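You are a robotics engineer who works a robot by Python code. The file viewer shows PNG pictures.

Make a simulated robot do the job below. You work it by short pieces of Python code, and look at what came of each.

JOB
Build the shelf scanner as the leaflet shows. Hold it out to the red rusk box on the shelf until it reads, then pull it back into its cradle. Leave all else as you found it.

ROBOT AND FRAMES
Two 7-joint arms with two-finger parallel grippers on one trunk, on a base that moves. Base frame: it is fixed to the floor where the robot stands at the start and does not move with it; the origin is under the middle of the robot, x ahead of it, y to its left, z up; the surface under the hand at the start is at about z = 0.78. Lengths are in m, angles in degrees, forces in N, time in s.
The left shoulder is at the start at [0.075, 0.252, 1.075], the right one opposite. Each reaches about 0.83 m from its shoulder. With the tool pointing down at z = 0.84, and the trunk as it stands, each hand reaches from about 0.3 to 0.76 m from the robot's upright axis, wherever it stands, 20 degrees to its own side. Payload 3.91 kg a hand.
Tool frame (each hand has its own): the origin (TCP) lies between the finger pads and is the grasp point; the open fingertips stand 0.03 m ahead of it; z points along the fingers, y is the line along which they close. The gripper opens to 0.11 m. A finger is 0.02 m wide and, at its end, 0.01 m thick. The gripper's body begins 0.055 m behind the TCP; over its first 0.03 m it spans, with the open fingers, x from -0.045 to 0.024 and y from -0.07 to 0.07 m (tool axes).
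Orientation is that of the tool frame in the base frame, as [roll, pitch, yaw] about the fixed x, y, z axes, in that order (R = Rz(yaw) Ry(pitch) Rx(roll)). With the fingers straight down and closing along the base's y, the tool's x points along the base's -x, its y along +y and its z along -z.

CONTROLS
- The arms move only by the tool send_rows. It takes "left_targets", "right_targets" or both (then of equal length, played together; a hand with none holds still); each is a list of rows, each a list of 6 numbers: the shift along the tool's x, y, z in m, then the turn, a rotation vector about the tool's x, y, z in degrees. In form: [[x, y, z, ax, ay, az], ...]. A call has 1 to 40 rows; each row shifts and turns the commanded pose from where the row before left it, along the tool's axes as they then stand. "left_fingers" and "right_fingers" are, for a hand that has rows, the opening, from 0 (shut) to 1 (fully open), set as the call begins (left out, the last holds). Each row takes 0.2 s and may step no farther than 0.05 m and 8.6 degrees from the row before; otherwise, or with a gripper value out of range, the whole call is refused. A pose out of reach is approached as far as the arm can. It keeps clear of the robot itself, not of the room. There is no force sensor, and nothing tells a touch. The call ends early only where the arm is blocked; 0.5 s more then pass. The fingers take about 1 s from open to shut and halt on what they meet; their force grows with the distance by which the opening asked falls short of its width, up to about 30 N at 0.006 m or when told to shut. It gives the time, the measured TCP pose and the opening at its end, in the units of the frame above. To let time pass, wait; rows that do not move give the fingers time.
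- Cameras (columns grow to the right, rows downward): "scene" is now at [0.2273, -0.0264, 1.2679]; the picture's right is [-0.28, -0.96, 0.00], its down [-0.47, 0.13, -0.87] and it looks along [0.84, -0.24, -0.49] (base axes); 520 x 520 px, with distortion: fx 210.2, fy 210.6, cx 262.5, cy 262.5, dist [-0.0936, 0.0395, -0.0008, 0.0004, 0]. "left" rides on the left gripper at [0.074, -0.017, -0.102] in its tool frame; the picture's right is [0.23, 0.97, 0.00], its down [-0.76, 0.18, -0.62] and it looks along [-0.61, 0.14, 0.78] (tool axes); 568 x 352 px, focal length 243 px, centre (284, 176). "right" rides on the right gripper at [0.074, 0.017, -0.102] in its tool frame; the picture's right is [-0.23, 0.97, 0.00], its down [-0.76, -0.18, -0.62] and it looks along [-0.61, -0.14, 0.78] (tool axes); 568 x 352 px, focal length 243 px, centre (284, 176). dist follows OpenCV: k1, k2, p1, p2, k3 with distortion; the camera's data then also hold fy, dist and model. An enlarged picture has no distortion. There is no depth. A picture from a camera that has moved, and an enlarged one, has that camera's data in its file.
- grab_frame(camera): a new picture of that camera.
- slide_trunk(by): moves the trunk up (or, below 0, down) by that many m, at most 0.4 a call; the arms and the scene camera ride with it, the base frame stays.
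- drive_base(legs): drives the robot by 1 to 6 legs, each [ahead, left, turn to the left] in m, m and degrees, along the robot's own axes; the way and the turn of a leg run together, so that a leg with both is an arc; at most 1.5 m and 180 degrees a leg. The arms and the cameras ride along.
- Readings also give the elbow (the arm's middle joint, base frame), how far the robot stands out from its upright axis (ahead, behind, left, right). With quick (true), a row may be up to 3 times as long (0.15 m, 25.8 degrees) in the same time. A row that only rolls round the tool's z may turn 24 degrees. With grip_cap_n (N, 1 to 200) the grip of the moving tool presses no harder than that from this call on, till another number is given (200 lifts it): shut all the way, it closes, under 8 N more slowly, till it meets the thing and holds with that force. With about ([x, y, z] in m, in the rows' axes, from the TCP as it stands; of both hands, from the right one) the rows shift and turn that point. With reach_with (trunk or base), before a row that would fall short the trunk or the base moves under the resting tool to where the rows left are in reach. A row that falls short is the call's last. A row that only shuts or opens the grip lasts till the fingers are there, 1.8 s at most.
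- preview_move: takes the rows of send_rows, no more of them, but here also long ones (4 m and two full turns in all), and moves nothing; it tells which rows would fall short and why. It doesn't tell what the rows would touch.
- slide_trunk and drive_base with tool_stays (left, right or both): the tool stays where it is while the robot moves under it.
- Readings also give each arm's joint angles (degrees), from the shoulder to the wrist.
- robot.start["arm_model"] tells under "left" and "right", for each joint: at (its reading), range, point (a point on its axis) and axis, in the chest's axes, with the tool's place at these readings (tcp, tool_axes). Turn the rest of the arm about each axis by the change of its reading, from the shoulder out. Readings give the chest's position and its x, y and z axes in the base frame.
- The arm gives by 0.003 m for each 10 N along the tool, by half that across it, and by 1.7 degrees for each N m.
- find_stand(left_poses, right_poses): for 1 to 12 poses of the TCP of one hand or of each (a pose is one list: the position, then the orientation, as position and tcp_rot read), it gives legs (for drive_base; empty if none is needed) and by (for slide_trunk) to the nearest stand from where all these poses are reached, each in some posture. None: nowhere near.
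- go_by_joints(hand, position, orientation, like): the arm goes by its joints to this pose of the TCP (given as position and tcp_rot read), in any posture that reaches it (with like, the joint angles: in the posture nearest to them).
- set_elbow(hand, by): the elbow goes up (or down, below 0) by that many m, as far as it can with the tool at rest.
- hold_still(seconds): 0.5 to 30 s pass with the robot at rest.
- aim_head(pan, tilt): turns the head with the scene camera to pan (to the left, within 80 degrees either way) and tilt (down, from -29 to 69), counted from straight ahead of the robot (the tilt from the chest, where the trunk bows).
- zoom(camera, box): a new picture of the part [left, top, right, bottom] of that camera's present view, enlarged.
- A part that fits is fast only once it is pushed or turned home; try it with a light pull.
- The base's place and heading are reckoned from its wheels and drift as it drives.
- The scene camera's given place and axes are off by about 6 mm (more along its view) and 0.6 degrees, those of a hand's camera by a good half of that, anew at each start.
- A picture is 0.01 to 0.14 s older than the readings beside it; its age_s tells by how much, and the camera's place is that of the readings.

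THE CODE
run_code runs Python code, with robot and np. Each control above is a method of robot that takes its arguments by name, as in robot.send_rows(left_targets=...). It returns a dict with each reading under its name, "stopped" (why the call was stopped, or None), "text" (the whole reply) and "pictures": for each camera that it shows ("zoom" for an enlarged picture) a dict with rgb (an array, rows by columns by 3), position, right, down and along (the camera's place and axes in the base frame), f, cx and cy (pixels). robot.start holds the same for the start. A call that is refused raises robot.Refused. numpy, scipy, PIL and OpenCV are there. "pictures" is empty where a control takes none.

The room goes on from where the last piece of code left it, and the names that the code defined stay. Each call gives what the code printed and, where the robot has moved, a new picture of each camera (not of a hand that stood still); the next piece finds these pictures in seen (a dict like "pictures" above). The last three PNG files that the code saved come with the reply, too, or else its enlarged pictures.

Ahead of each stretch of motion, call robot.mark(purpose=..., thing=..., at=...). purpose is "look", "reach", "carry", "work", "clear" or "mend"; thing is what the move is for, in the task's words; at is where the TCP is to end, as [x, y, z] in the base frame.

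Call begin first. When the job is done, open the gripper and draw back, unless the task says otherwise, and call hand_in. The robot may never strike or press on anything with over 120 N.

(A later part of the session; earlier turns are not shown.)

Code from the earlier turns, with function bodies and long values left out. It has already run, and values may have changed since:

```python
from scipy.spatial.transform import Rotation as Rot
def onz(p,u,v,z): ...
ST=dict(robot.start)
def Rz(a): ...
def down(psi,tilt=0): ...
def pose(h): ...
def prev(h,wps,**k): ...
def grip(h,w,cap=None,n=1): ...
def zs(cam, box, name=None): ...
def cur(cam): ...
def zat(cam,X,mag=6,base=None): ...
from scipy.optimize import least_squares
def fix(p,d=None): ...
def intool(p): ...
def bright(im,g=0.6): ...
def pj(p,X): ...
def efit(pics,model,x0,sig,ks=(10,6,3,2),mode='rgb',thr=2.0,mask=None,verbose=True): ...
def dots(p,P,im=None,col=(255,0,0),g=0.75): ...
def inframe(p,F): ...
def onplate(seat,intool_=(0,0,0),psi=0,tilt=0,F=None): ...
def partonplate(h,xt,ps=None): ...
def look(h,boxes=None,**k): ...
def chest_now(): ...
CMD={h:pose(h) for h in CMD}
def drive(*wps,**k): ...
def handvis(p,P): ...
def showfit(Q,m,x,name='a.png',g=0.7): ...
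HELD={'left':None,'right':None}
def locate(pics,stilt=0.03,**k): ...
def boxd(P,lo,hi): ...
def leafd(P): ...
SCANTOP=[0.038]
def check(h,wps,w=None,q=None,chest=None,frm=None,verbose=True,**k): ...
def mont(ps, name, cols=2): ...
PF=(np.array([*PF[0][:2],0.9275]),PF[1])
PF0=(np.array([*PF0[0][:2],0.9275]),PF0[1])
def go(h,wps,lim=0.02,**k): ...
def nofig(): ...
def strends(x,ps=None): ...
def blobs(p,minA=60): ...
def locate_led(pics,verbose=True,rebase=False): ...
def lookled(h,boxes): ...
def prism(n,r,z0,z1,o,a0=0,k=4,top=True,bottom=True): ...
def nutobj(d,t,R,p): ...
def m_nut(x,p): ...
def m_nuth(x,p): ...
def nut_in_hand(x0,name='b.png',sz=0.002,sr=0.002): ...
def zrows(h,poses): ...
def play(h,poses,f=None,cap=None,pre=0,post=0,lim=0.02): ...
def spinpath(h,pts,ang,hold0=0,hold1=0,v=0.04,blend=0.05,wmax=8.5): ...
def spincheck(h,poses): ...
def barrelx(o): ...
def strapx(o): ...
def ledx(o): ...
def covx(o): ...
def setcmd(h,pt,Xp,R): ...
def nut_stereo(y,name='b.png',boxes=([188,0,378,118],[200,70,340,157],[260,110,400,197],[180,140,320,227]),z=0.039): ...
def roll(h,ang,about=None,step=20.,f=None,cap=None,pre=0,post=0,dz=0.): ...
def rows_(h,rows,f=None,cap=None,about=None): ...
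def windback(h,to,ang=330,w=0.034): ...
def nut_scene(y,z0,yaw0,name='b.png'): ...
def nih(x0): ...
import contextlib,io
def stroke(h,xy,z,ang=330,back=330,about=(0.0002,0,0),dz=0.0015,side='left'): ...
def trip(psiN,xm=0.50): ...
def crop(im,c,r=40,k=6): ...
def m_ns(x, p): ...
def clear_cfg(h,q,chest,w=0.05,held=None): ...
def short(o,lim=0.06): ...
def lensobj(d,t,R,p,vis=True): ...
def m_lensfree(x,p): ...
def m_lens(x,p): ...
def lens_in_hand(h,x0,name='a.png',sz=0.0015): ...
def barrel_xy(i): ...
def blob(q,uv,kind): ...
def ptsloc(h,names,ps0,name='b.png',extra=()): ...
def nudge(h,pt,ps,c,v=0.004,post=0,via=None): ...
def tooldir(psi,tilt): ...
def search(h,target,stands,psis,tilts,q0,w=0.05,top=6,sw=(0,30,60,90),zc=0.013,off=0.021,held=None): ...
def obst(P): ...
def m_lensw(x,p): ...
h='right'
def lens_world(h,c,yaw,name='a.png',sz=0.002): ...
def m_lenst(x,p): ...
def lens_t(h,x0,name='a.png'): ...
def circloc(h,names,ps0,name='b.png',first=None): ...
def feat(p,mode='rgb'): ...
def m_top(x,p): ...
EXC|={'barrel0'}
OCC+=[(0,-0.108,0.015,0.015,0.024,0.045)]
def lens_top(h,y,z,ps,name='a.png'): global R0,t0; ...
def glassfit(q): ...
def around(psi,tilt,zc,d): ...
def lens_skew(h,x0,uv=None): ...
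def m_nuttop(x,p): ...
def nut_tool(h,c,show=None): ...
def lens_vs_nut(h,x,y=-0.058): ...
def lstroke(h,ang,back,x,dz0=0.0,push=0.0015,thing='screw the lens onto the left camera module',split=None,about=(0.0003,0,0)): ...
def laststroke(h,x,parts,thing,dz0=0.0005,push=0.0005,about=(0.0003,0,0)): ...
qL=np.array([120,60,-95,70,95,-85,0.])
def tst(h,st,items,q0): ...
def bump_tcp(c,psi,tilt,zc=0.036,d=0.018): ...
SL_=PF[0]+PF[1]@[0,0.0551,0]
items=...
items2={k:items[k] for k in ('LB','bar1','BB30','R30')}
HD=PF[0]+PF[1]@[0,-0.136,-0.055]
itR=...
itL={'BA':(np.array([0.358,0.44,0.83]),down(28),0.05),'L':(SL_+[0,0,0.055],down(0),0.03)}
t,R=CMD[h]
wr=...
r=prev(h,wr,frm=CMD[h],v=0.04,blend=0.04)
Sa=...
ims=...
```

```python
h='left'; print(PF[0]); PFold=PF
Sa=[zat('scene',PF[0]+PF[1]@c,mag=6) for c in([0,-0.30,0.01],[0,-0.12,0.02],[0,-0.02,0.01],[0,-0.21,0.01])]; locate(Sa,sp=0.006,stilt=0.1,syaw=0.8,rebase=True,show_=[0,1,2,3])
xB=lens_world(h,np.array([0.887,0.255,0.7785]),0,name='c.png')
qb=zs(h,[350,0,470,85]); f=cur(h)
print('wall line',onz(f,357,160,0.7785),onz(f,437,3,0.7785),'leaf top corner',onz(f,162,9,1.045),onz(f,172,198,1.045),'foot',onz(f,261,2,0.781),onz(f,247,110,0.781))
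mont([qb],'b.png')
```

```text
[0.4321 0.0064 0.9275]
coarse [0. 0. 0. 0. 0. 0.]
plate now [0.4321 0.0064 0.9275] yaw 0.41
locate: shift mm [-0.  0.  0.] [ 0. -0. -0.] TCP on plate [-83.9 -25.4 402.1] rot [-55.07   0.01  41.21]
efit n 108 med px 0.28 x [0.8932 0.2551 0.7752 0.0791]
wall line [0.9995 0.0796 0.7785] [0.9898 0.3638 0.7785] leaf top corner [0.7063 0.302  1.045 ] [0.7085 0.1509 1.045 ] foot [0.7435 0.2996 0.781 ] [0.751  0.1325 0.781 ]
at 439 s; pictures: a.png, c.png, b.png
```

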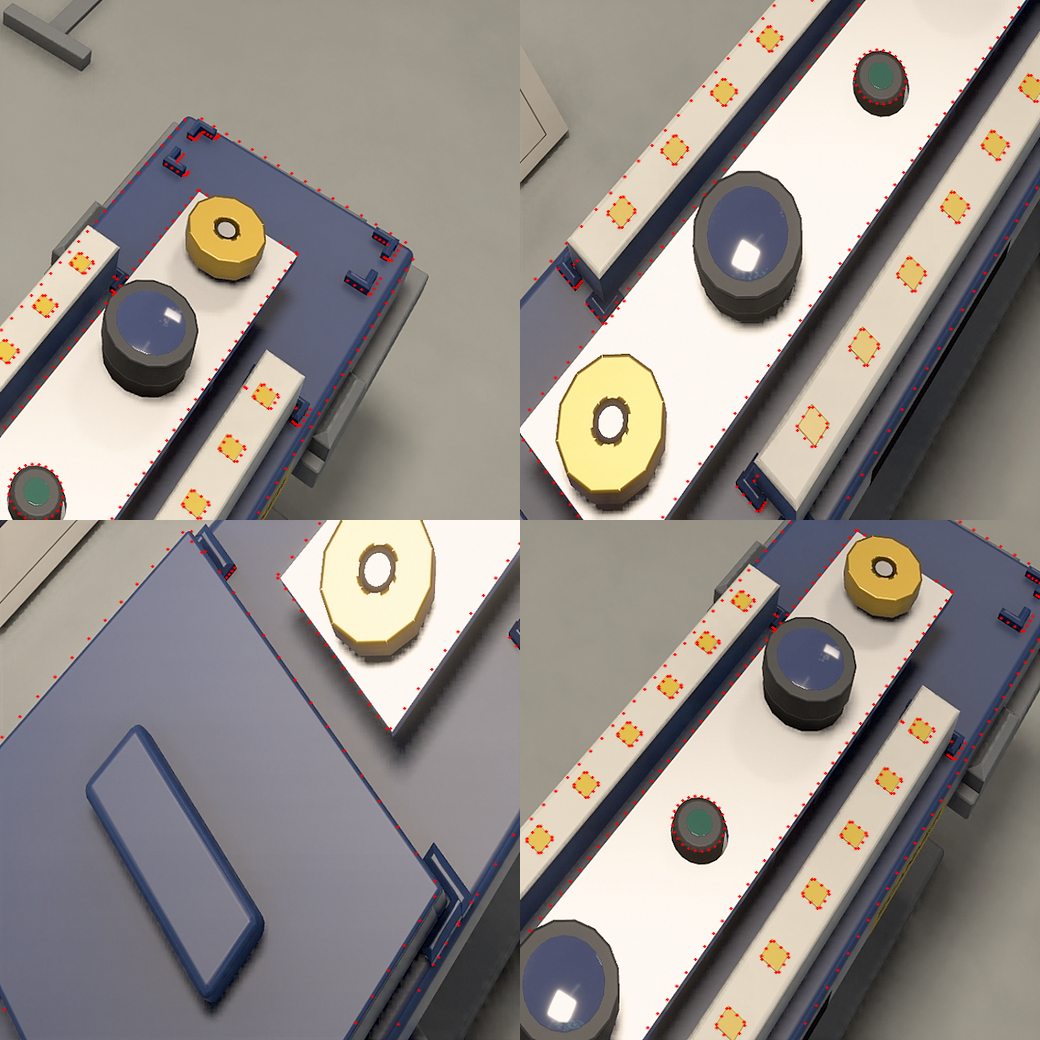

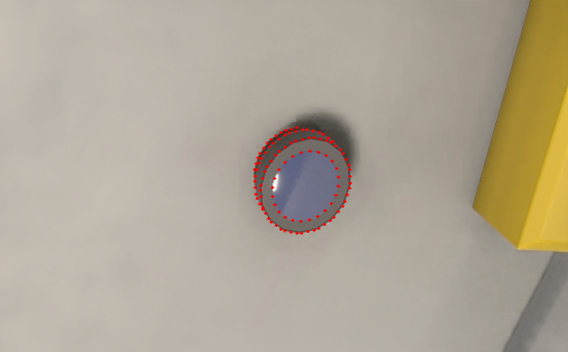

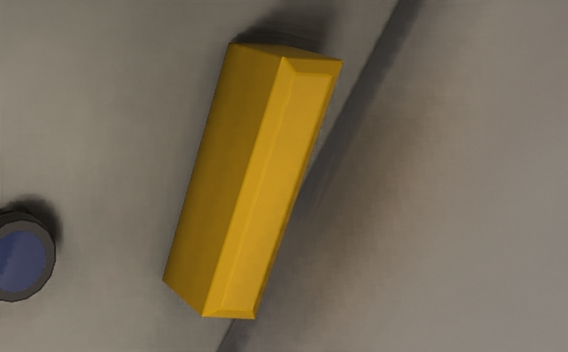

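```python
locate(Sa,sp=0.003,stilt=0.1,syaw=0.5,rebase=True)
fb=fix(qb); ZTB=0.7775
def bpts(x):
    cx,cy,yaw,L,T,H,c=x; R_=Rz(yaw); P=np.array([[-T/2,L/2,0],[-T/2,-L/2,0],[-T/2,L/2,H-c],[T/2,L/2,H-c],[-T/2,-L/2,H-c],[T/2,-L/2,H-c],[-T/2+c,L/2-c,H],[T/2-c,L/2-c,H],[-T/2+c,-L/2+c,H],[T/2-c,-L/2+c,H]])
    return P@R_.T+[cx,cy,ZTB]
uv=np.array([(228,42),(163,280),(282,55),(342,61),(202,316),(255,319),(294,72),(333,75),(219,309),(252,311)])
s=least_squares(lambda x:(pj(fb,bpts(x))-uv).ravel(),[0.95,0.29,10,0.08,0.02,0.048,0.003],x_scale=[.001,.001,1,.001,.001,.001,.001]); print(s.x.round(4),np.abs(s.fun).max())
xBB=s.x
```

```text
plate now [0.4274 0.0037 0.9275] yaw 0.68
locate: shift mm [0.  0.  0.5] [-0.37  0.57 -0.  ] TCP on plate [-79.2 -22.3 402.6] rot [-54.97   0.68  40.93]
[ 0.9598  0.3016 12.0993  0.0802  0.0198  0.0509  0.0037] 1.7040228115522496
at 439 s; pictures: none, as the robot has not moved
```

```python
PF=(np.array([0.4305,0.0055,0.9275]),Rz(0.55)); LB0=np.array([0.8925,0.2557,0.778]); HELD[h]=None
PFw=(np.array([0.4307+0.002,0.0092-0.003,0.9275]),Rz(1.45))   # frame that carries the fixed things (leaflet, shelf, wall) into the present odometry
def obst(P):
    Pp=(P-PF[0])@PF[1]; Q=(P-PFw[0])@PFw[1]@PF0[1].T+PF0[0]
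    return dict(leaf=leafd(Q),wall=1.0-0.03*Q[:,1]-Q[:,0],shelf=np.minimum.reduce([boxd(Q,[0.828,-0.67,0.97],[1.0,-0.148,0.987]),boxd(Q,[0.835,-0.18,0.78],[1.0,-0.16,0.985]),boxd(Q,[0.835,-0.67,0.78],[1.0,-0.58,0.985]),boxd(Q,[0.975,-0.67,0.78],[1.0,-0.145,1.215])]),
                boxes=boxd(Q,[0.885,-0.62,0.98],[0.98,-0.185,1.16]),scanner=boxd(Pp,[-0.06,-0.355,-0.14],[0.06,0.082,SCANTOP[0]]),table=boxd(Q,[0.3,-0.77,0.75],[1.0,0.53,0.78]))
gB=LB0+[0,0,0.0345]
wps=[(np.array([0.86,0.27,1.05]),down(-60)),(np.array([0.89,0.26,0.94]),down(-30)),(gB+[0,0,0.04],down(-18))]
check(h,wps+[(gB,down(-18))],w=0.045,blend=0.04); r=prev(h,wps+[(gB,down(-18))],frm=CMD[h],v=0.035,blend=0.04)
if 'every row' in r['text']:
    robot.mark(purpose='reach',thing='lens behind the leaflet',at=list(gB))
    go(h,wps,v=0.035,blend=0.04,f=0.048); print(ST['left_joint angles'],ST['left_elbow'],short(clear_cfg(h,ST['left_joint angles'],chest_now()),0.1))
    xB=lens_world(h,LB0,0.079)
```

```text
left ik err 0.000 end q [105  67 -98  80  89 -71  29] | hand-table 0.000, arm-wall 0.045, hand-wall 0.047, arm-leaf 0.047, hand-leaf 0.069
13 rows: every row is in reach
go left 11 rows -> [0.8907 0.2565 0.8516] err mm [-1.8  0.8 -0.9] deg [0.06 0.19 0.1 ] w 0.0481
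[107.5, 69.1, -93.9, 83.6, 88.1, -77.3, 30.2] [0.6727, 0.4578, 1.1112] arm-wall 0.047, arm-leaf 0.054, wrist-wall 0.054, hand-wall 0.055
efit n 57 med px 0.92 x [0.8858 0.2581 0.7839 0.092 ]
at 442 s; pictures: scene, left, a.png
```

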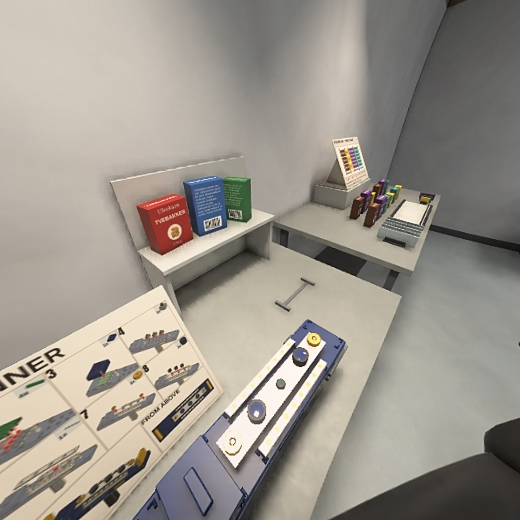

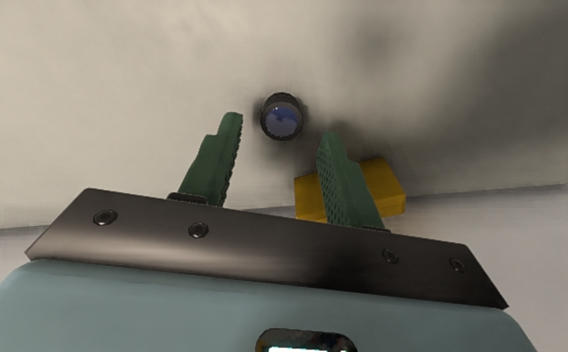

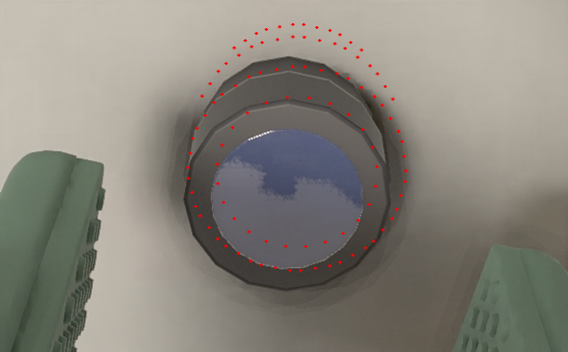

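```python
qf=fix(zs(h,[228,78,338,152])); x=efit([qf],m_lensw,[LB0[0],LB0[1],0.778,0.079],[.003,.003,.002,.1],ks=(18,12,6,3,2),thr=1.0); showfit([qf],m_lensw,x,'b.png',g=0.6)
if np.linalg.norm(x[:3]-LB0)<0.005:
    gB=np.array([x[0],x[1],x[2]+0.0345])+(CMD[h][0]-pose(h)[0])*0.8
    go(h,[(gB,down(-18))],v=0.015); xl,q=lens_skew(h,[0,0,0.0345,0,0,0]); showfit([q],m_lens,xl,'a.png',g=0.6)
```

```text
efit n 105 med px 0.44 x [0.8925 0.2561 0.778  0.0875]
go left 4 rows -> [0.8921 0.2556 0.8126] err mm [-1.8  0.2 -0.6] deg [0.03 0.1  0.1 ] w 0.0481
lens in hand [-0.25  0.83 33.98] skew 0.1 score 223
at 443 s; pictures: scene, left, b.png, a.png
```

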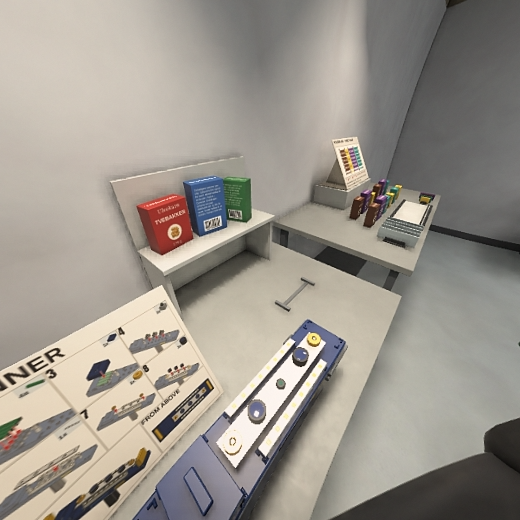

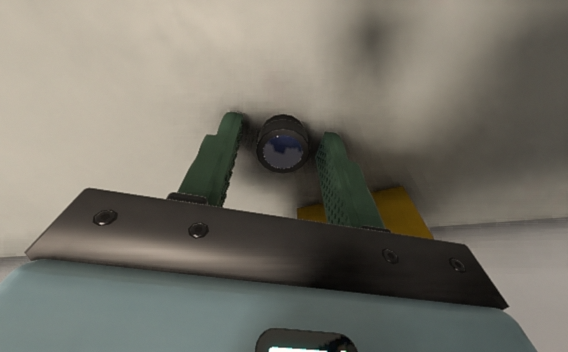

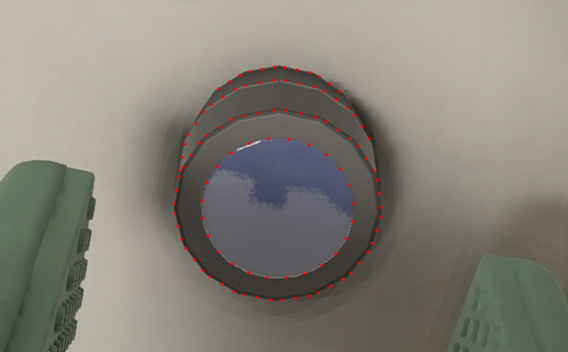

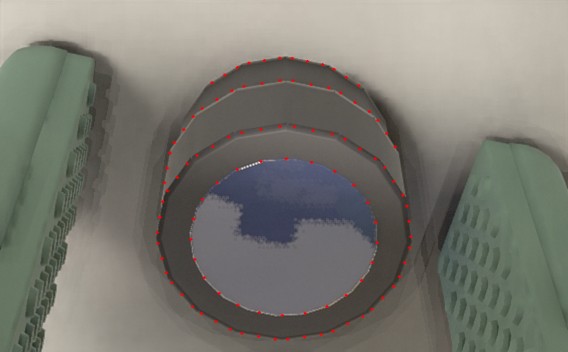

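```python
grip(h,0.0,cap=200); xl,q=lens_skew(h,xl); lt=xl[:3].copy(); HELD[h]=([(0,0,0.015,0.015,-0.02,0)],lt,np.eye(3))
t,R=CMD[h]; tg=onplate([0,-0.168,0.040],lt,psi=25)
wps=[(t+[0,0,0.05],R),(np.array([0.86,0.235,1.03]),down(-12)),(np.array([0.79,0.15,1.125]),down(-4)),(np.array([0.65,0.02,1.125]),down(8)),(np.array([0.49,-0.13,1.06]),down(20)),(tg[0]+[0,0,0.025],tg[1]),tg]
b=check(h,wps[:-1],w=0.03,blend=0.04); r=prev(h,wps,frm=CMD[h],v=0.045,blend=0.04)
if 'every row' in r['text'] and min(v[0] for k,v in b.items() if k[1]!='table')>0.012:
    robot.mark(purpose='carry',thing='last lens to the middle camera module',at=list(tg[0]))
    go(h,wps,v=0.045,blend=0.04); print(ST['left_joint angles'],partonplate(h,lt,pose(h)))
mont([zs(h,[130,0,440,200])],'a.png')
```

```text
grip left 0.0287 [0.8922, 0.2553, 0.8127] None
lens in hand [ 0.12  0.02 34.3 ] skew 0.8 score 279
left ik err 0.000 end q [132  -2 -90 100 105 -87 160] | hand-scanner 0.019, hand-table 0.023, arm-wall 0.044, hand-leaf 0.046, arm-leaf 0.051, hand-wall 0.051
21 rows: every row is in reach
go left 21 rows -> [ 0.4309 -0.1614  1.0007] err mm [-1.3  1.1 -1.1] deg [0.14 0.18 0.15] w 0.0287
[134.3, -2.8, -95.8, 100.7, 106.3, -80.6, 160.2] [  -1.42 -166.84   38.9 ]
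at 449 s; pictures: scene, left, a.png
```

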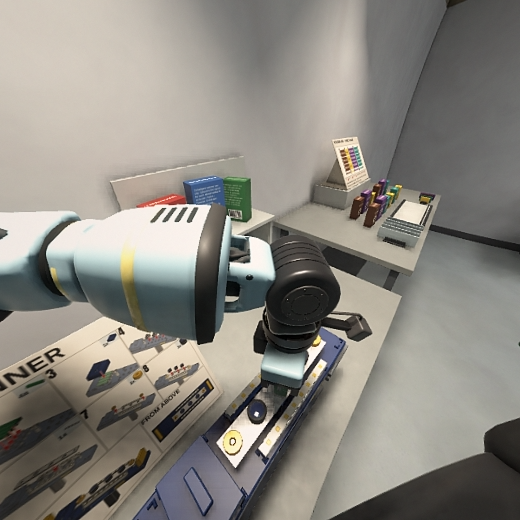

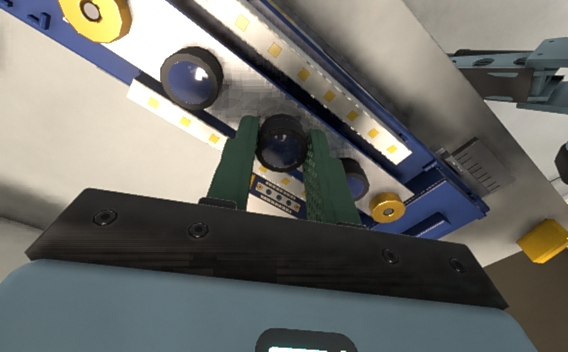

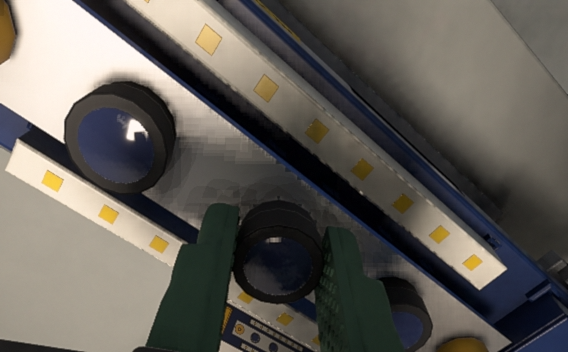

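```python
ps2=circloc(h,['p0','p1'],pose(h)); print(partonplate(h,lt,ps2))
P,ps=look(h,boxes=([190,0,380,118],[110,50,270,150],[290,80,450,180],[350,130,510,230],[0,0,160,100]),show_=[0,1,2,3],sp=0.003,syaw=0.5); print(partonplate(h,lt,ps))
```

```text
circloc res [-0. -0. -0. -0.] TCP on plate [  -3.21 -170.04   71.63] dyaw -0.04
[  -3.43 -169.98   37.34]
locate: shift mm [ 0.2 -2.6 -2.6] [0.42 0.5  0.09] TCP on plate [  -0.3 -170.5   70.1] rot [ 0.81  0.34 25.24]
[  -0.81 -170.13   35.82]
at 449 s; pictures: b.png, a.png
```

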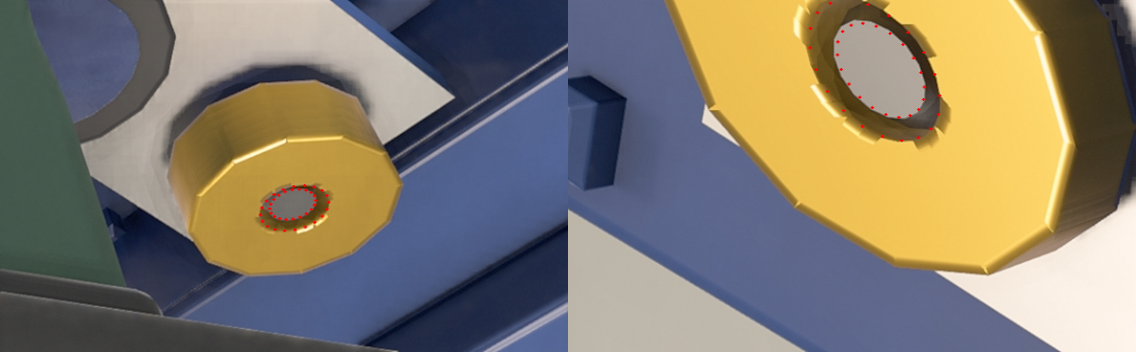

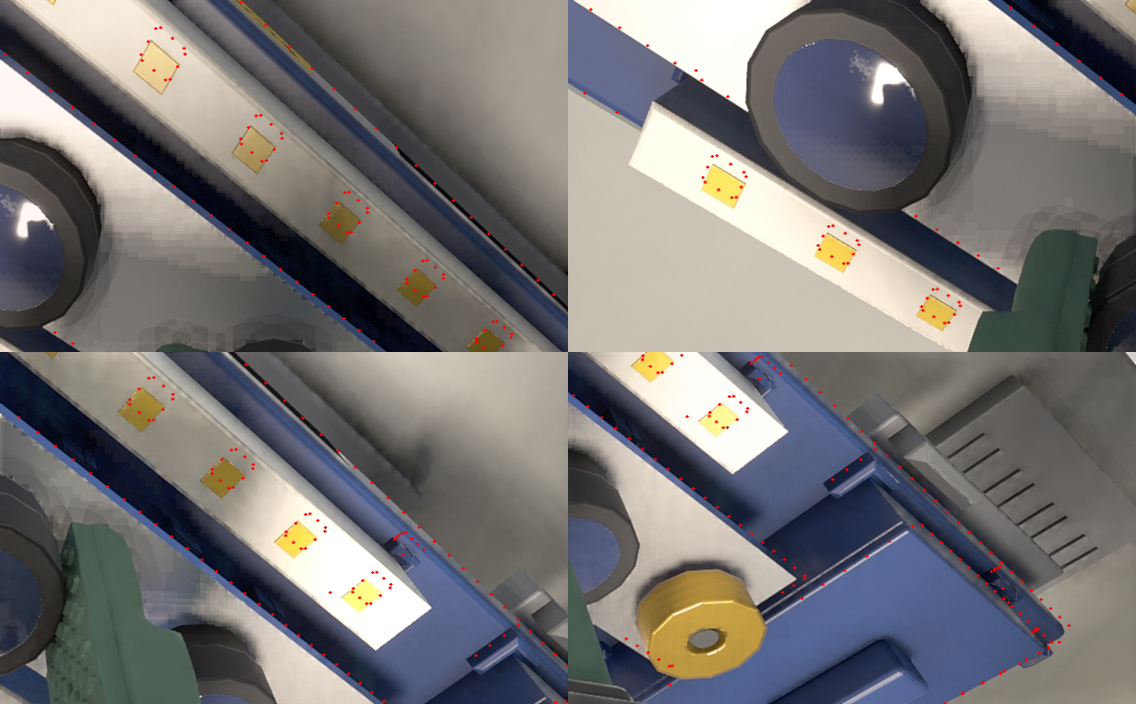

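```python
B1=np.array([0.0,-0.1683,0])
pe=nudge(h,lt,ps2,B1+[0,0,0.0335]); ps2=circloc(h,['p0','p1'],pe); e=partonplate(h,lt,ps2); print(e)
if np.abs(e[:2]-B1[:2]*1000).max()<1.4:
    robot.mark(purpose='work',thing='set the last lens on the middle camera module',at=list(CMD[h][0]-[0,0,0.009]))
    pe=nudge(h,lt,ps2,B1+[0,0,0.0215],via=-0.002,v=0.003,post=1)
    ps2=circloc(h,['p0','p1'],(pe[0]+[0,0,0.004],pe[1])); xl,q=lens_skew(h,xl); print(partonplate(h,xl[:3],ps2))
```

```text
go left 3 rows -> [ 0.4333 -0.1611  0.997 ] err mm [-2.3 -0.3 -1. ] deg [0.14 0.18 0.15] w 0.0287
circloc res [ 0.  0. -0. -0.] TCP on plate [   0.28 -168.82   68.65] dyaw -0.07
[   0.06 -168.76   34.36]
go left 7 rows -> [ 0.4335 -0.1604  0.9886] err mm [-2.1 -0.1  3.5] deg [0.14 0.18 0.15] w 0.0287
circloc res [ 0.  0.  0. -0.] TCP on plate [  -0.19 -168.06   60.26] dyaw -0.18
lens in hand [-0.21  0.02 34.21] skew -0.1 score 332
[  -0.11 -167.87   26.05]
at 451 s; pictures: scene, left, b.png
```

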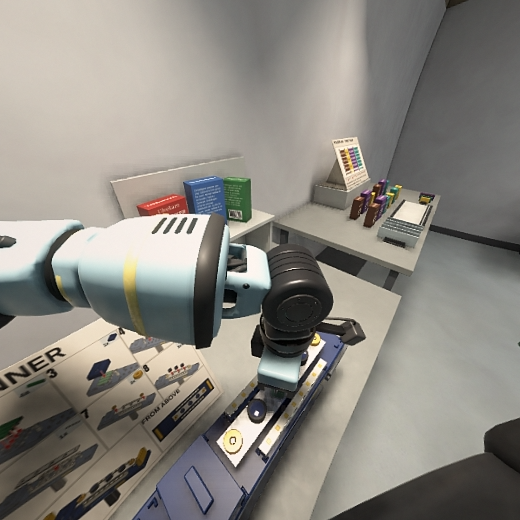

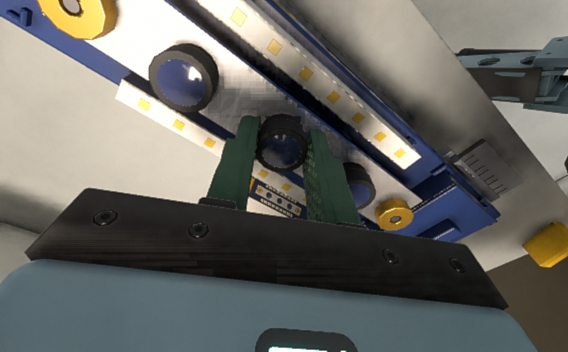

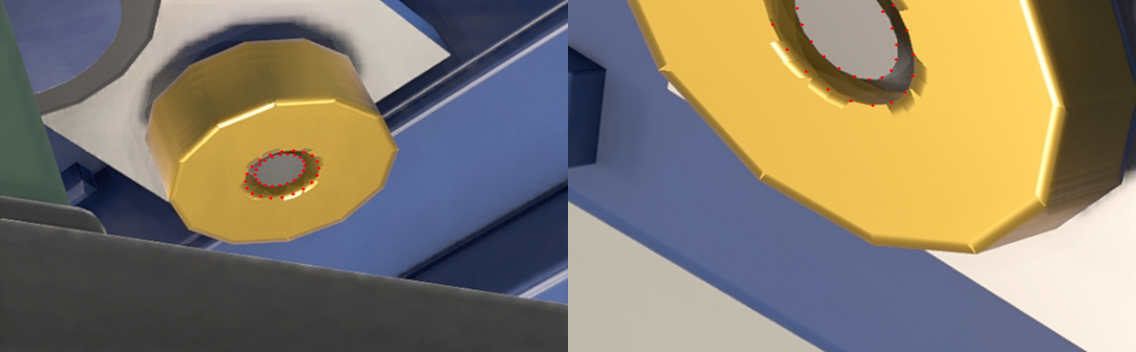

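```python
TH1='screw the last lens onto the middle camera module'
robot.mark(purpose='work',thing=TH1,at=list(CMD[h][0]+[0,0,0.002]))
roll(h,320,about=[0.0,0,0],step=23); xl,q=lens_skew(h,xl)
rows_(h,[[0,0,-0.0034,0,0,0]])
xl=lstroke(h,315,315,xl,dz0=0.0,push=0.001,thing=TH1,about=(0,0,0))
xl=lstroke(h,315,315,xl,dz0=0.0005,push=0.001,thing=TH1,about=(0,0,0))
print(ST['left_joint angles'],ST['left_elbow'])
```

```text
roll 320 -> [ 0.4334 -0.1603  0.9881] err mm [-2.2 -0.   3. ] deg [0.17 0.14 0.05] w 0.0287 q7 -157.4 None
lens in hand [-0.21  0.03 34.19] skew 0.8 score 426
rows 1 -> [ 0.4334 -0.1603  0.9881] err mm [-2.2 -0.  -0.4] deg [ 0.17  0.14 -0.05] w 0.0287 q7 -157.4 None
rows 15 -> [ 0.4359 -0.1612  0.9877] err mm [ 0.3 -0.9 -0.8] deg [0.19 0.07 0.25] w 0.0377 q7 155.0 None
lens in hand [ 0.19  1.27 34.19] skew 0.6 score 328
grip left 0.0287 [0.4356, -0.1609, 0.9876] None
roll 315 -> [ 0.4352 -0.1612  0.9879] err mm [-0.4 -0.9  0.4] deg [ 0.26  0.1  -0.05] w 0.0287 q7 -157.8 None
lens in hand [ 0.18  0.02 34.03] skew 0.5 score 289
rows 15 -> [ 0.4347 -0.1605  0.9874] err mm [-0.9 -0.2 -0.6] deg [0.15 0.16 0.15] w 0.0375 q7 154.9 None
lens in hand [-0.82  0.29 33.62] skew 0.6 score 372
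grip left 0.0286 [0.4347, -0.1603, 0.9873] None
roll 315 -> [ 0.4343 -0.1604  0.985 ] err mm [-1.3 -0.1 -2. ] deg [0.03 0.31 0.05] w 0.0286 q7 -157.5 None
lens in hand [-0.49 -0.03 33.38] skew 0.4 score 312
[120.7, -2.1, -85.4, 101.3, 94.4, -93.6, -157.5] [0.6413, 0.0691, 1.155]
at 470 s; pictures: scene, left, b.png
```

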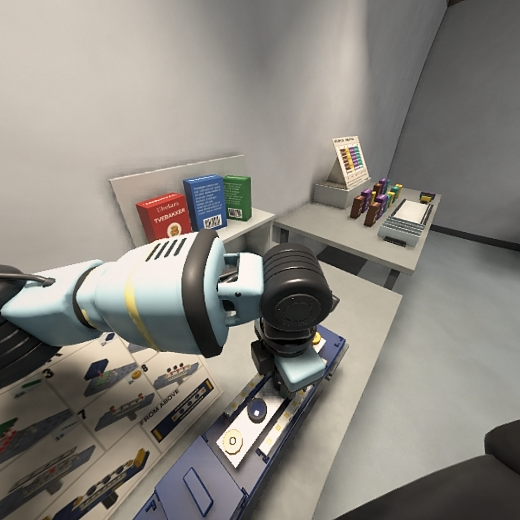

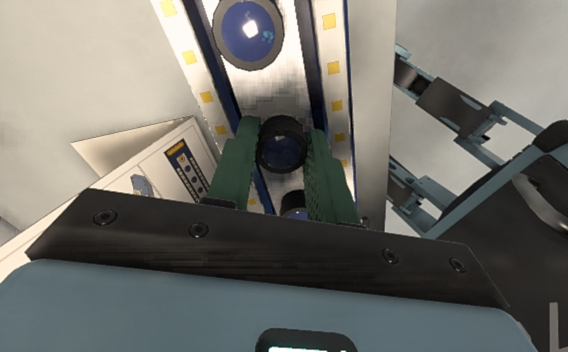

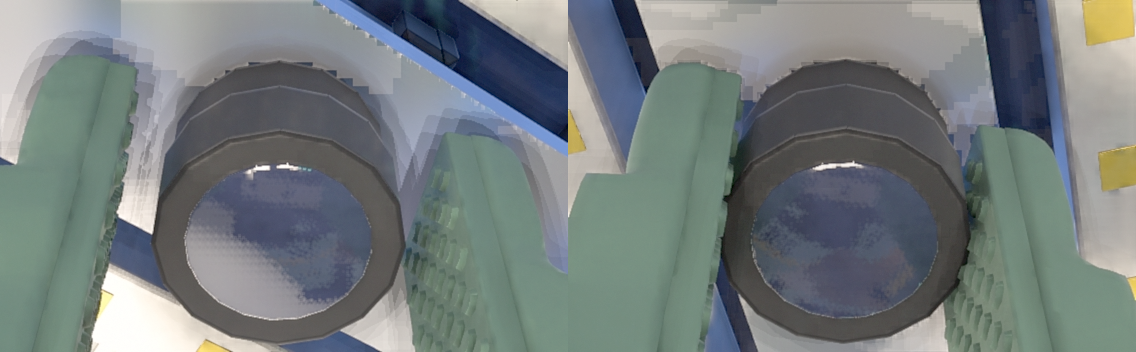

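```python
xl=laststroke(h,xl,(281,34),TH1,dz0=0.001,push=0.0005,about=(0,0,0))
```

```text
rows 15 -> [ 0.4344 -0.1597  0.9861] err mm [-1.2  0.6 -1.9] deg [0.09 0.04 0.35] w 0.0377 q7 155.5 None
lens in hand [-0.89 -1.04 34.  ] skew 0.3 score 350
grip left 0.0286 [0.4343, -0.1598, 0.986] None
roll 281 -> [ 0.4339 -0.1621  0.986 ] err mm [-1.7 -1.8 -1.5] deg [-0.07  0.39  0.35] w 0.0289 q7 -123.1 None
lens in hand [-2.02 -0.06 34.13] skew -1.0 score 368
roll 34 -> [ 0.433  -0.1619  0.985 ] err mm [-2.6 -1.6 -2.5] deg [0.21 0.46 0.25] w 0.0289 q7 -157.2 None
lens in hand [-1.   -0.03 34.11] skew 6.7 score 338
at 478 s; pictures: scene, b.png
```

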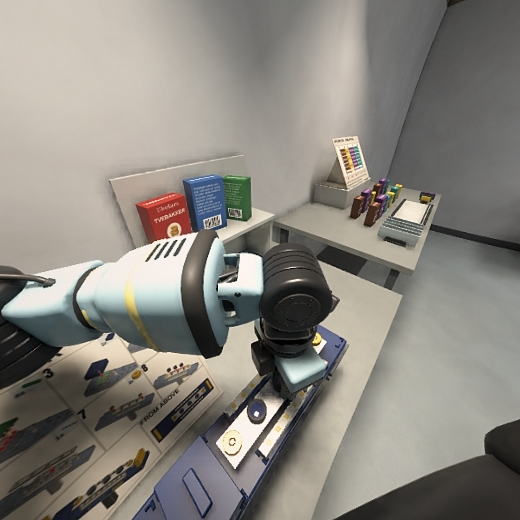

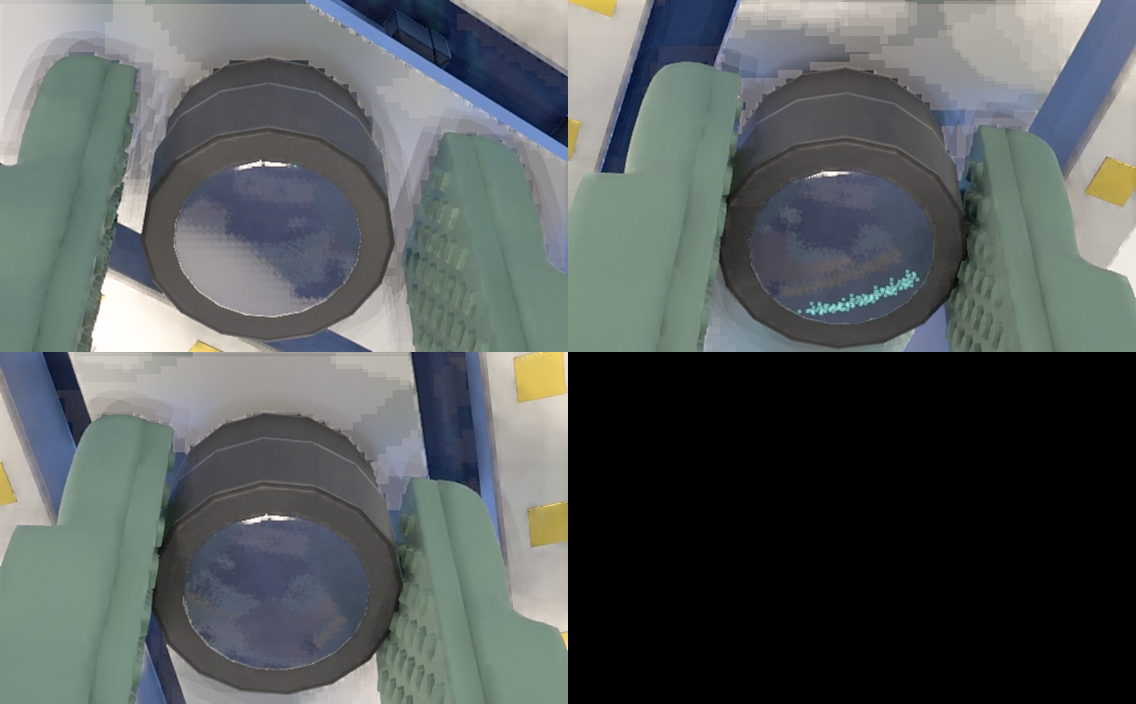

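```python
t,R=CMD[h]; robot.mark(purpose='work',thing='tighten the last lens',at=list(t))
windback(h,t+[-0.0003,0,0.0003],ang=315,w=0.038); xa,qa=lens_skew(h,xl); grip(h,0.0); Qs=[qa]
for a in (79,34):
    roll(h,a,about=[0,0,0],step=23.9); xa,qa=lens_skew(h,xa); Qs.append(qa)
mont([bright(k['rgb'],0.6) for k in Qs],'b.png')
```

```text
rows 15 -> [ 0.4347 -0.1609  0.9866] err mm [-0.6 -0.6 -1.2] deg [ 0.22 -0.02  0.15] w 0.0379 q7 155.3 None
lens in hand [-0.43  1.   35.41] skew 7.0 score 292
grip left 0.0285 [0.4344, -0.1605, 0.9866] None
roll 79 -> [ 0.4344 -0.1611  0.9866] err mm [-0.9 -0.8 -1.2] deg [-0.19  0.12  0.55] w 0.0286 q7 78.0 None
lens in hand [ 0.31 -0.05 35.24] skew 8.4 score 218
roll 34 -> [ 0.4337 -0.1605  0.9878] err mm [-1.6 -0.2  0. ] deg [0.   0.1  0.15] w 0.0283 q7 44.1 None
lens in hand [ 0.1   0.05 35.47] skew -4.1 score 300
at 485 s; pictures: scene, left, b.png
```

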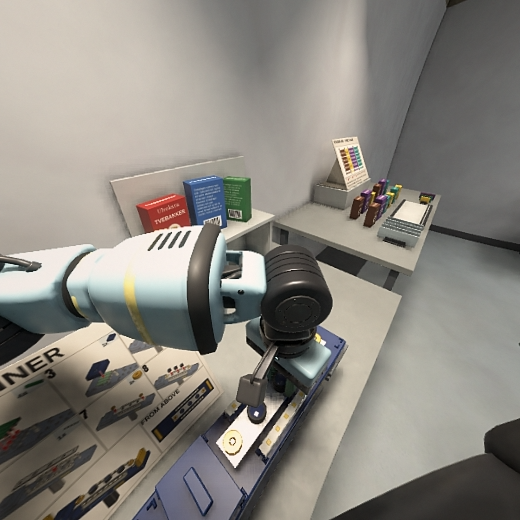

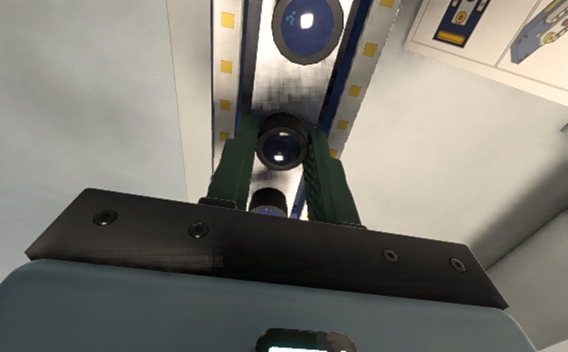

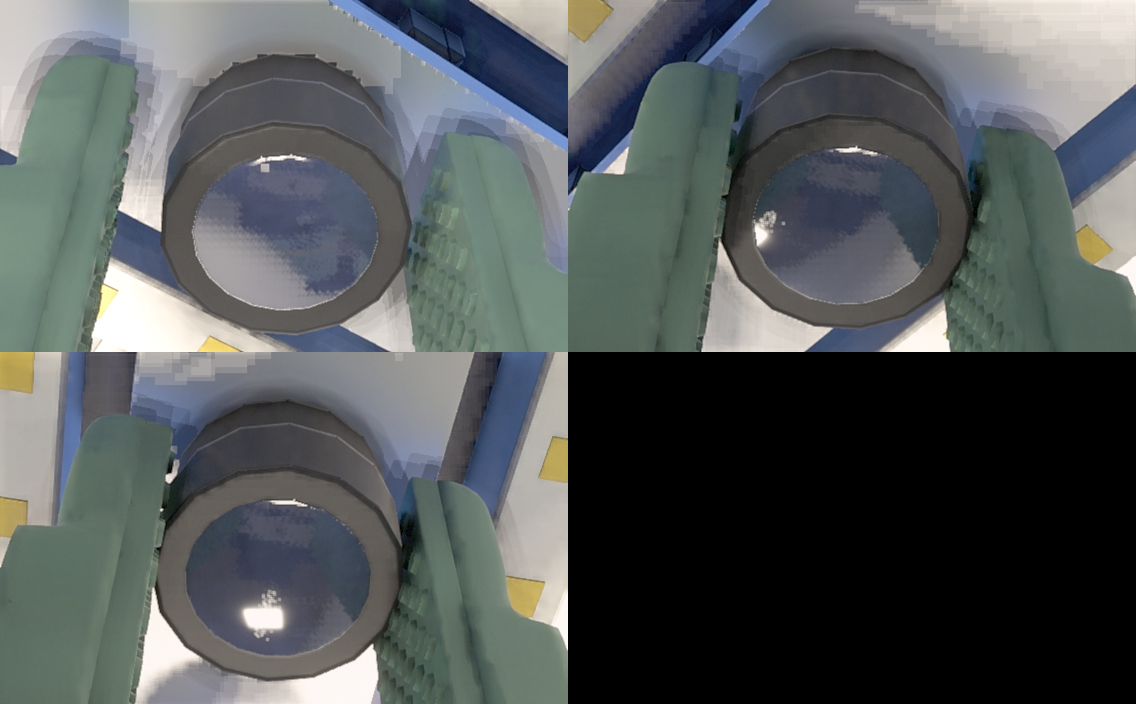

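```python
HELD[h]=None; EXC|={'barrel1','disc'}; OCC+=[(0,-0.168,0.015,0.015,0.024,0.045)]
BBc=np.array([xBB[0],xBB[1],0.778]); TB=-28; Rb=down(xBB[2],TB); gBB=BBc+[0,0,0.036]-Rb@[0,0,0.018]; zb=Rb[:,2]
t,R=CMD[h]
wps=[(t+[0,0,0.04],R),(np.array([0.52,-0.10,1.09]),down(-72)),(np.array([0.66,0.03,1.125]),down(-48)),(np.array([0.81,0.17,1.125]),down(-22,-5)),(np.array([0.895,0.275,1.0]),down(0,-15)),(gBB-0.06*zb,Rb)]
b=check(h,wps,w=0.10,blend=0.04); check(h,wps+[(gBB,Rb)],w=0.098,blend=0.04); r=prev(h,wps+[(gBB,Rb)],frm=CMD[h],v=0.045,blend=0.04)
if 'every row' in r['text'] and min(v[0] for k,v in b.items() if k[1] not in('table','scanner'))>0.012:
    robot.mark(purpose='clear',thing='last lens',at=list(wps[0][0]))
    grip(h,0.040); go(h,wps[:1],v=0.03)
    robot.mark(purpose='reach',thing='far bumper',at=list(gBB))
    go(h,wps[1:],v=0.045,blend=0.04,f=0.099); print(ST['left_joint angles'],ST['left_elbow'],short(clear_cfg(h,ST['left_joint angles'],chest_now(),0.099),0.1))
mont([zs(h,[170,40,400,180])],'a.png')
```

```text
left ik err 0.000 end q [ 115   78 -102   99   59  -67   76] | hand-scanner 0.007, hand-wall 0.035, arm-leaf 0.039, hand-leaf 0.045, hand-table 0.069
left ik err 0.000 end q [ 110   73 -104   89   59  -58   75] | hand-scanner 0.007, hand-wall 0.007, hand-table 0.016, arm-leaf 0.041, hand-leaf 0.046, arm-wall 0.047
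22 rows: every row is in reach
grip left 0.0405 [0.4338, -0.1595, 0.986] None
go left 3 rows -> [ 0.4343 -0.1584  1.025 ] err mm [-1.   1.9 -2.8] deg [ 0.01  0.2  -0.05] w 0.0405
go left 20 rows -> [0.9236 0.2942 0.8817] err mm [-0.4  0.3 -1.2] deg [-0.04  0.2  -0.4 ] w 0.0989
[107.0, 78.0, -94.6, 98.7, 58.4, -67.3, 75.0] [0.6429, 0.5015, 1.1223] hand-wall 0.036, arm-leaf 0.038, wrist-leaf 0.070, arm-wall 0.075, wrist-wall 0.076
at 491 s; pictures: scene, left, a.png
```

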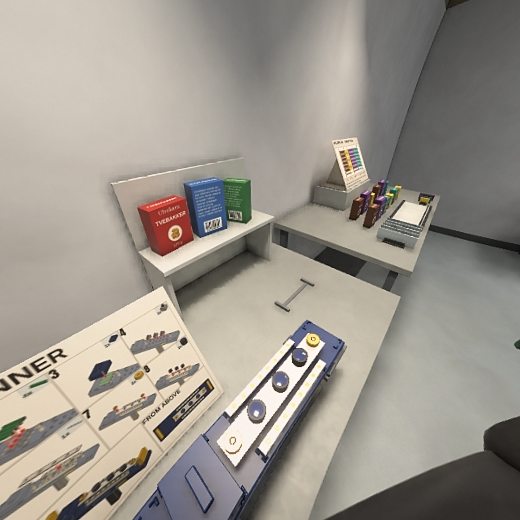

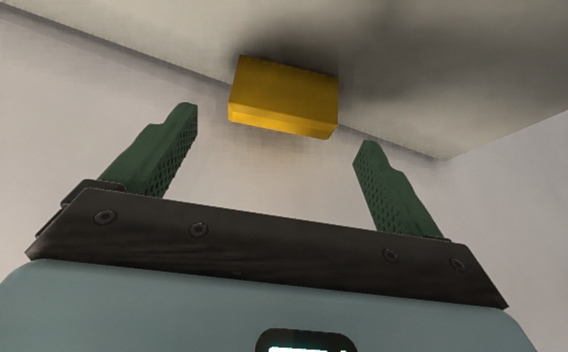

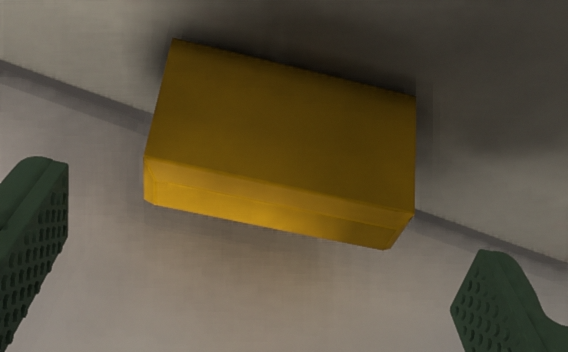

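```python
from scipy.spatial import ConvexHull
BUM=[0.0801,0.020,0.051,0.0037]
def bumpobj(d,t,R,p,sil=True,vis=True):
    L,T,H,c=d; V=np.array([[sx*(T/2-k),sy*(L/2-k),z] for z,k in((0,0),(H-c,0),(H,c)) for sx,sy in((1,1),(-1,1),(-1,-1),(1,-1))])
    F=[(3,2,1,0),(8,9,10,11)]+[(b+i,b+(i+1)%4,b+4+(i+1)%4,b+4+i) for b in(0,4) for i in range(4)]; o=R.T@(p['position']-t); E={}
    for f in F:
        n=np.cross(V[f[1]]-V[f[0]],V[f[2]]-V[f[1]]); fc=n@(o-V[f[0]])>0
        for i in range(4): E.setdefault(tuple(sorted((f[i],f[(i+1)%4]))),[]).append(fc)
    Ps,Ts,Vs=[],[],[]
    for (a,b),fc in E.items():
        ln=np.linalg.norm(V[b]-V[a]); n=2 if ln<0.007 else 5 if ln<0.03 else 12; s=(np.arange(n)+0.5)/n
        Ps.append(V[a]+s[:,None]*(V[b]-V[a])); Ts.append(np.tile((V[b]-V[a])/ln,(n,1))); Vs.append(np.full(n,(fc[0]!=fc[1]) if sil else (fc[0] or fc[1])))
    P=np.vstack(Ps)@R.T+t; Vv=np.concatenate(Vs); return P,np.vstack(Ts)@R.T,(Vv&handvis(p,P) if vis else Vv)
def m_bumpw(x,p): return bumpobj(BUM,x[:3],Rz(np.degrees(x[3])),p)
def m_bumpfree(x,p): return bumpobj([x[4],x[5],x[6],x[7]],x[:3],Rz(np.degrees(x[3])),p)
qb2=fix(zs(h,[205,40,365,150])); x=efit([qb2],m_bumpw,[BBc[0],BBc[1],0.778,np.radians(12.1)],[.003,.003,.003,.05],ks=(20,12,6,3,2),thr=1.0)
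showfit([qb2],m_bumpw,x,'a.png',g=0.7); xBw=x
f=cur(h); print('far edge',onz(f,100,41,0.778),onz(f,215,81,0.778),onz(f,370,134,0.778),'band end',onz(f,100,46,0.778),onz(f,215,87,0.778))
```

```text
efit n 62 med px 0.16 x [0.9609 0.3029 0.7785 0.2076]
far edge [1.0008 0.1561 0.778 ] [0.9973 0.2452 0.778 ] [0.9895 0.4108 0.778 ] band end [1.0064 0.1549 0.778 ] [1.0049 0.2464 0.778 ]
at 491 s; pictures: a.png
```

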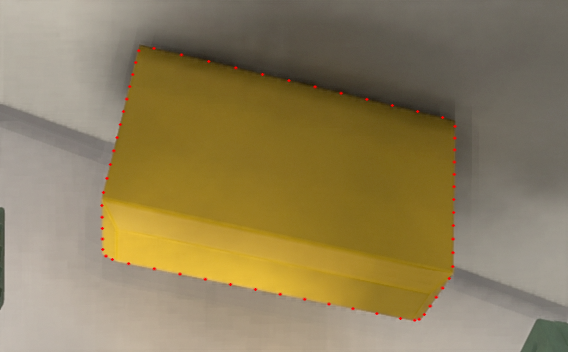

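```python
BBc=xBw[:3].copy(); Rb=down(np.degrees(xBw[3])+0.3,TB); gBB=BBc+[-0.0005,0,0.035]-Rb@[0,0,0.017]
go(h,[(gBB+(CMD[h][0]-pose(h)[0])*0.8,Rb)],v=0.015)
def bump_world(h,x0,box=(170,70,400,210),name='a.png'):
    q=fix(zs(h,list(box))); x=efit([q],m_bumpw,x0,[.003,.003,.002,.05],ks=(12,6,3,2),thr=1.0); showfit([q],m_bumpw,x,name,g=0.7); return x
x=bump_world(h,xBw); p,R=pose(h); print('grip point in tool',(R.T@(x[:3]+[0,0,0.035]-p)*1000).round(1))
```

```text
go left 6 rows -> [0.9526 0.3016 0.8275] err mm [-0.3  0.7 -2. ] deg [ 0.17  0.04 -0.1 ] w 0.0989
efit n 62 med px 0.14 x [0.9606 0.3031 0.7787 0.2067]
grip point in tool [-0.7 -0.3 16.1]
at 493 s; pictures: scene, left, a.png
```

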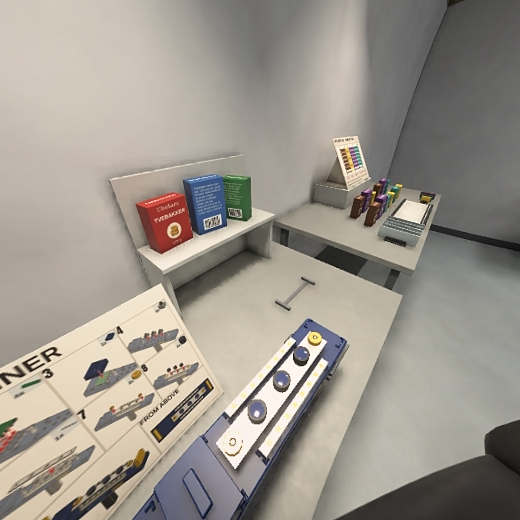

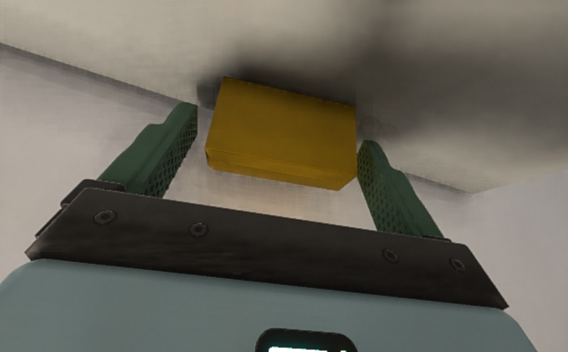

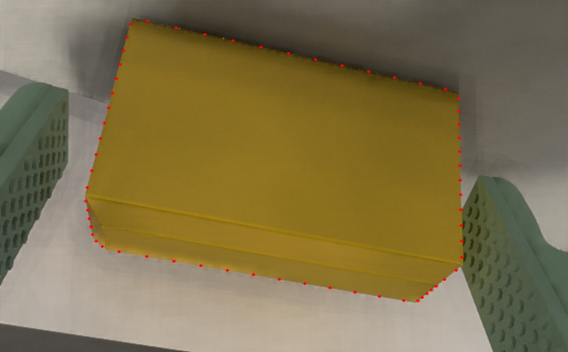

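```python
grip(h,0.0,cap=200)
x=bump_world(h,x); p,R=pose(h); Rbt=R.T@Rz(np.degrees(x[3])); bt=R.T@(x[:3]-p); print(bt,Rot.from_matrix(Rbt@down(0,TB)).as_rotvec(degrees=True))
def m_bumpt(x,p): return bumpobj(BUM,x[:3],Rot.from_rotvec(x[3:6]).as_matrix()@Rbt,p)
HELD[h]=([(0,0,0.01,0.04,0,0.051)],bt,Rbt)
Rs=PF[1]@Rz(-90)@Rbt.T; ts=PF[0]+PF[1]@[0,-0.3271,0.018]-Rs@bt
t,R=CMD[h]
wps=[(t+[-0.005,0,0.04],R),(np.array([0.895,0.275,1.02]),down(5,-22)),(np.array([0.82,0.17,1.15]),down(-15,-15)),(np.array([0.66,0.0,1.15]),down(-45,-18)),(np.array([0.49,-0.22,1.085]),down(-80,-25)),(ts+[0,0.0,0.045],Rs),(ts,Rs)]
b=check(h,wps[:-1],w=0.08,blend=0.04); r=prev(h,wps+[(ts-[0,0,0.026],Rs)],frm=CMD[h],v=0.045,blend=0.04)
```

```text
grip left 0.0793 [0.9525, 0.3015, 0.8277] None
efit n 45 med px 0.11 x [0.9607 0.302  0.7793 0.2081]
[ 0.0155 -0.0014  0.0466] [ 0.2371 -0.0001  0.0698]
left ik err 0.000 end q [125 -11 -84  83  79 -74  41] | hand-wall 0.011, hand-scanner 0.017, hand-table 0.025, arm-wall 0.049, arm-leaf 0.050, hand-leaf 0.054
26 rows: every row is in reach
at 494 s; pictures: scene, left, a.png
```

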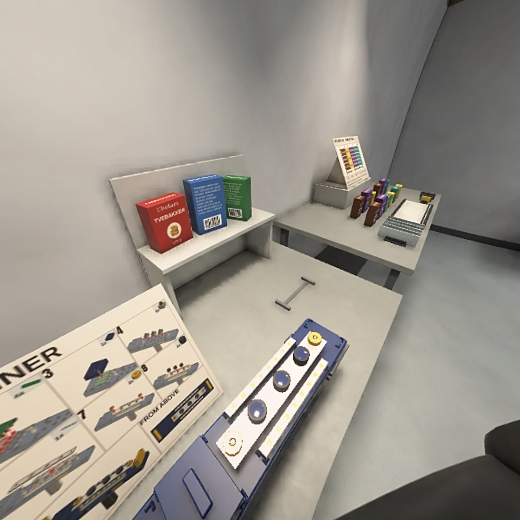

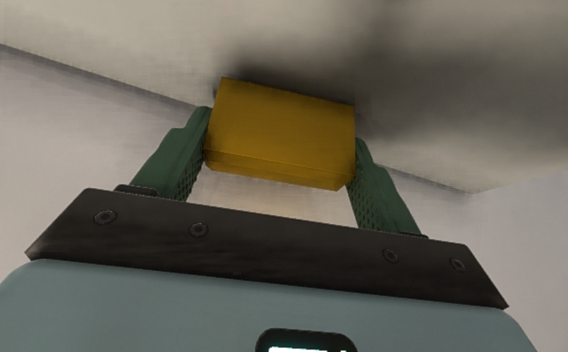

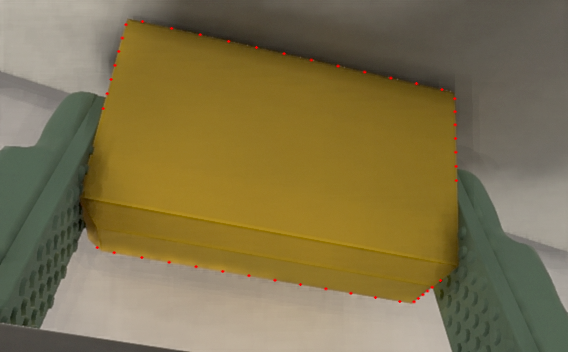

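```python
robot.mark(purpose='carry',thing='bumper to the right end of the scanner',at=list(ts))
go(h,wps,v=0.045,blend=0.04); print(ST['left_joint angles'],partonplate(h,bt,pose(h)))
def bump_t(h,x0,box=(170,60,400,200),name='c.png'):
    q=intool(zs(h,list(box))); x=efit([q],m_bumpt,x0,[.001,.001,.001,.02,.02,.02],ks=(8,4,2),thr=1.0); showfit([q],m_bumpt,x,name,g=0.7); return x
xbt=bump_t(h,np.r_[bt,0,0,0])
mont([zs(h,[120,0,440,200]),zs('scene',[270,290,370,390])],'b.png')
```

```text
go left 25 rows -> [ 0.4346 -0.3145  0.9938] err mm [-0.2 -1.1 -0.1] deg [-0.    0.18  0.28] w 0.0793
[119.5, -11.1, -88.2, 84.1, 74.0, -70.2, 42.5] [  -0.29 -328.21   17.89]
efit n 45 med px 0.15 x [ 0.0156 -0.0002  0.0464  0.0013  0.0011  0.001 ]
at 499 s; pictures: scene, left, c.png, b.png
```

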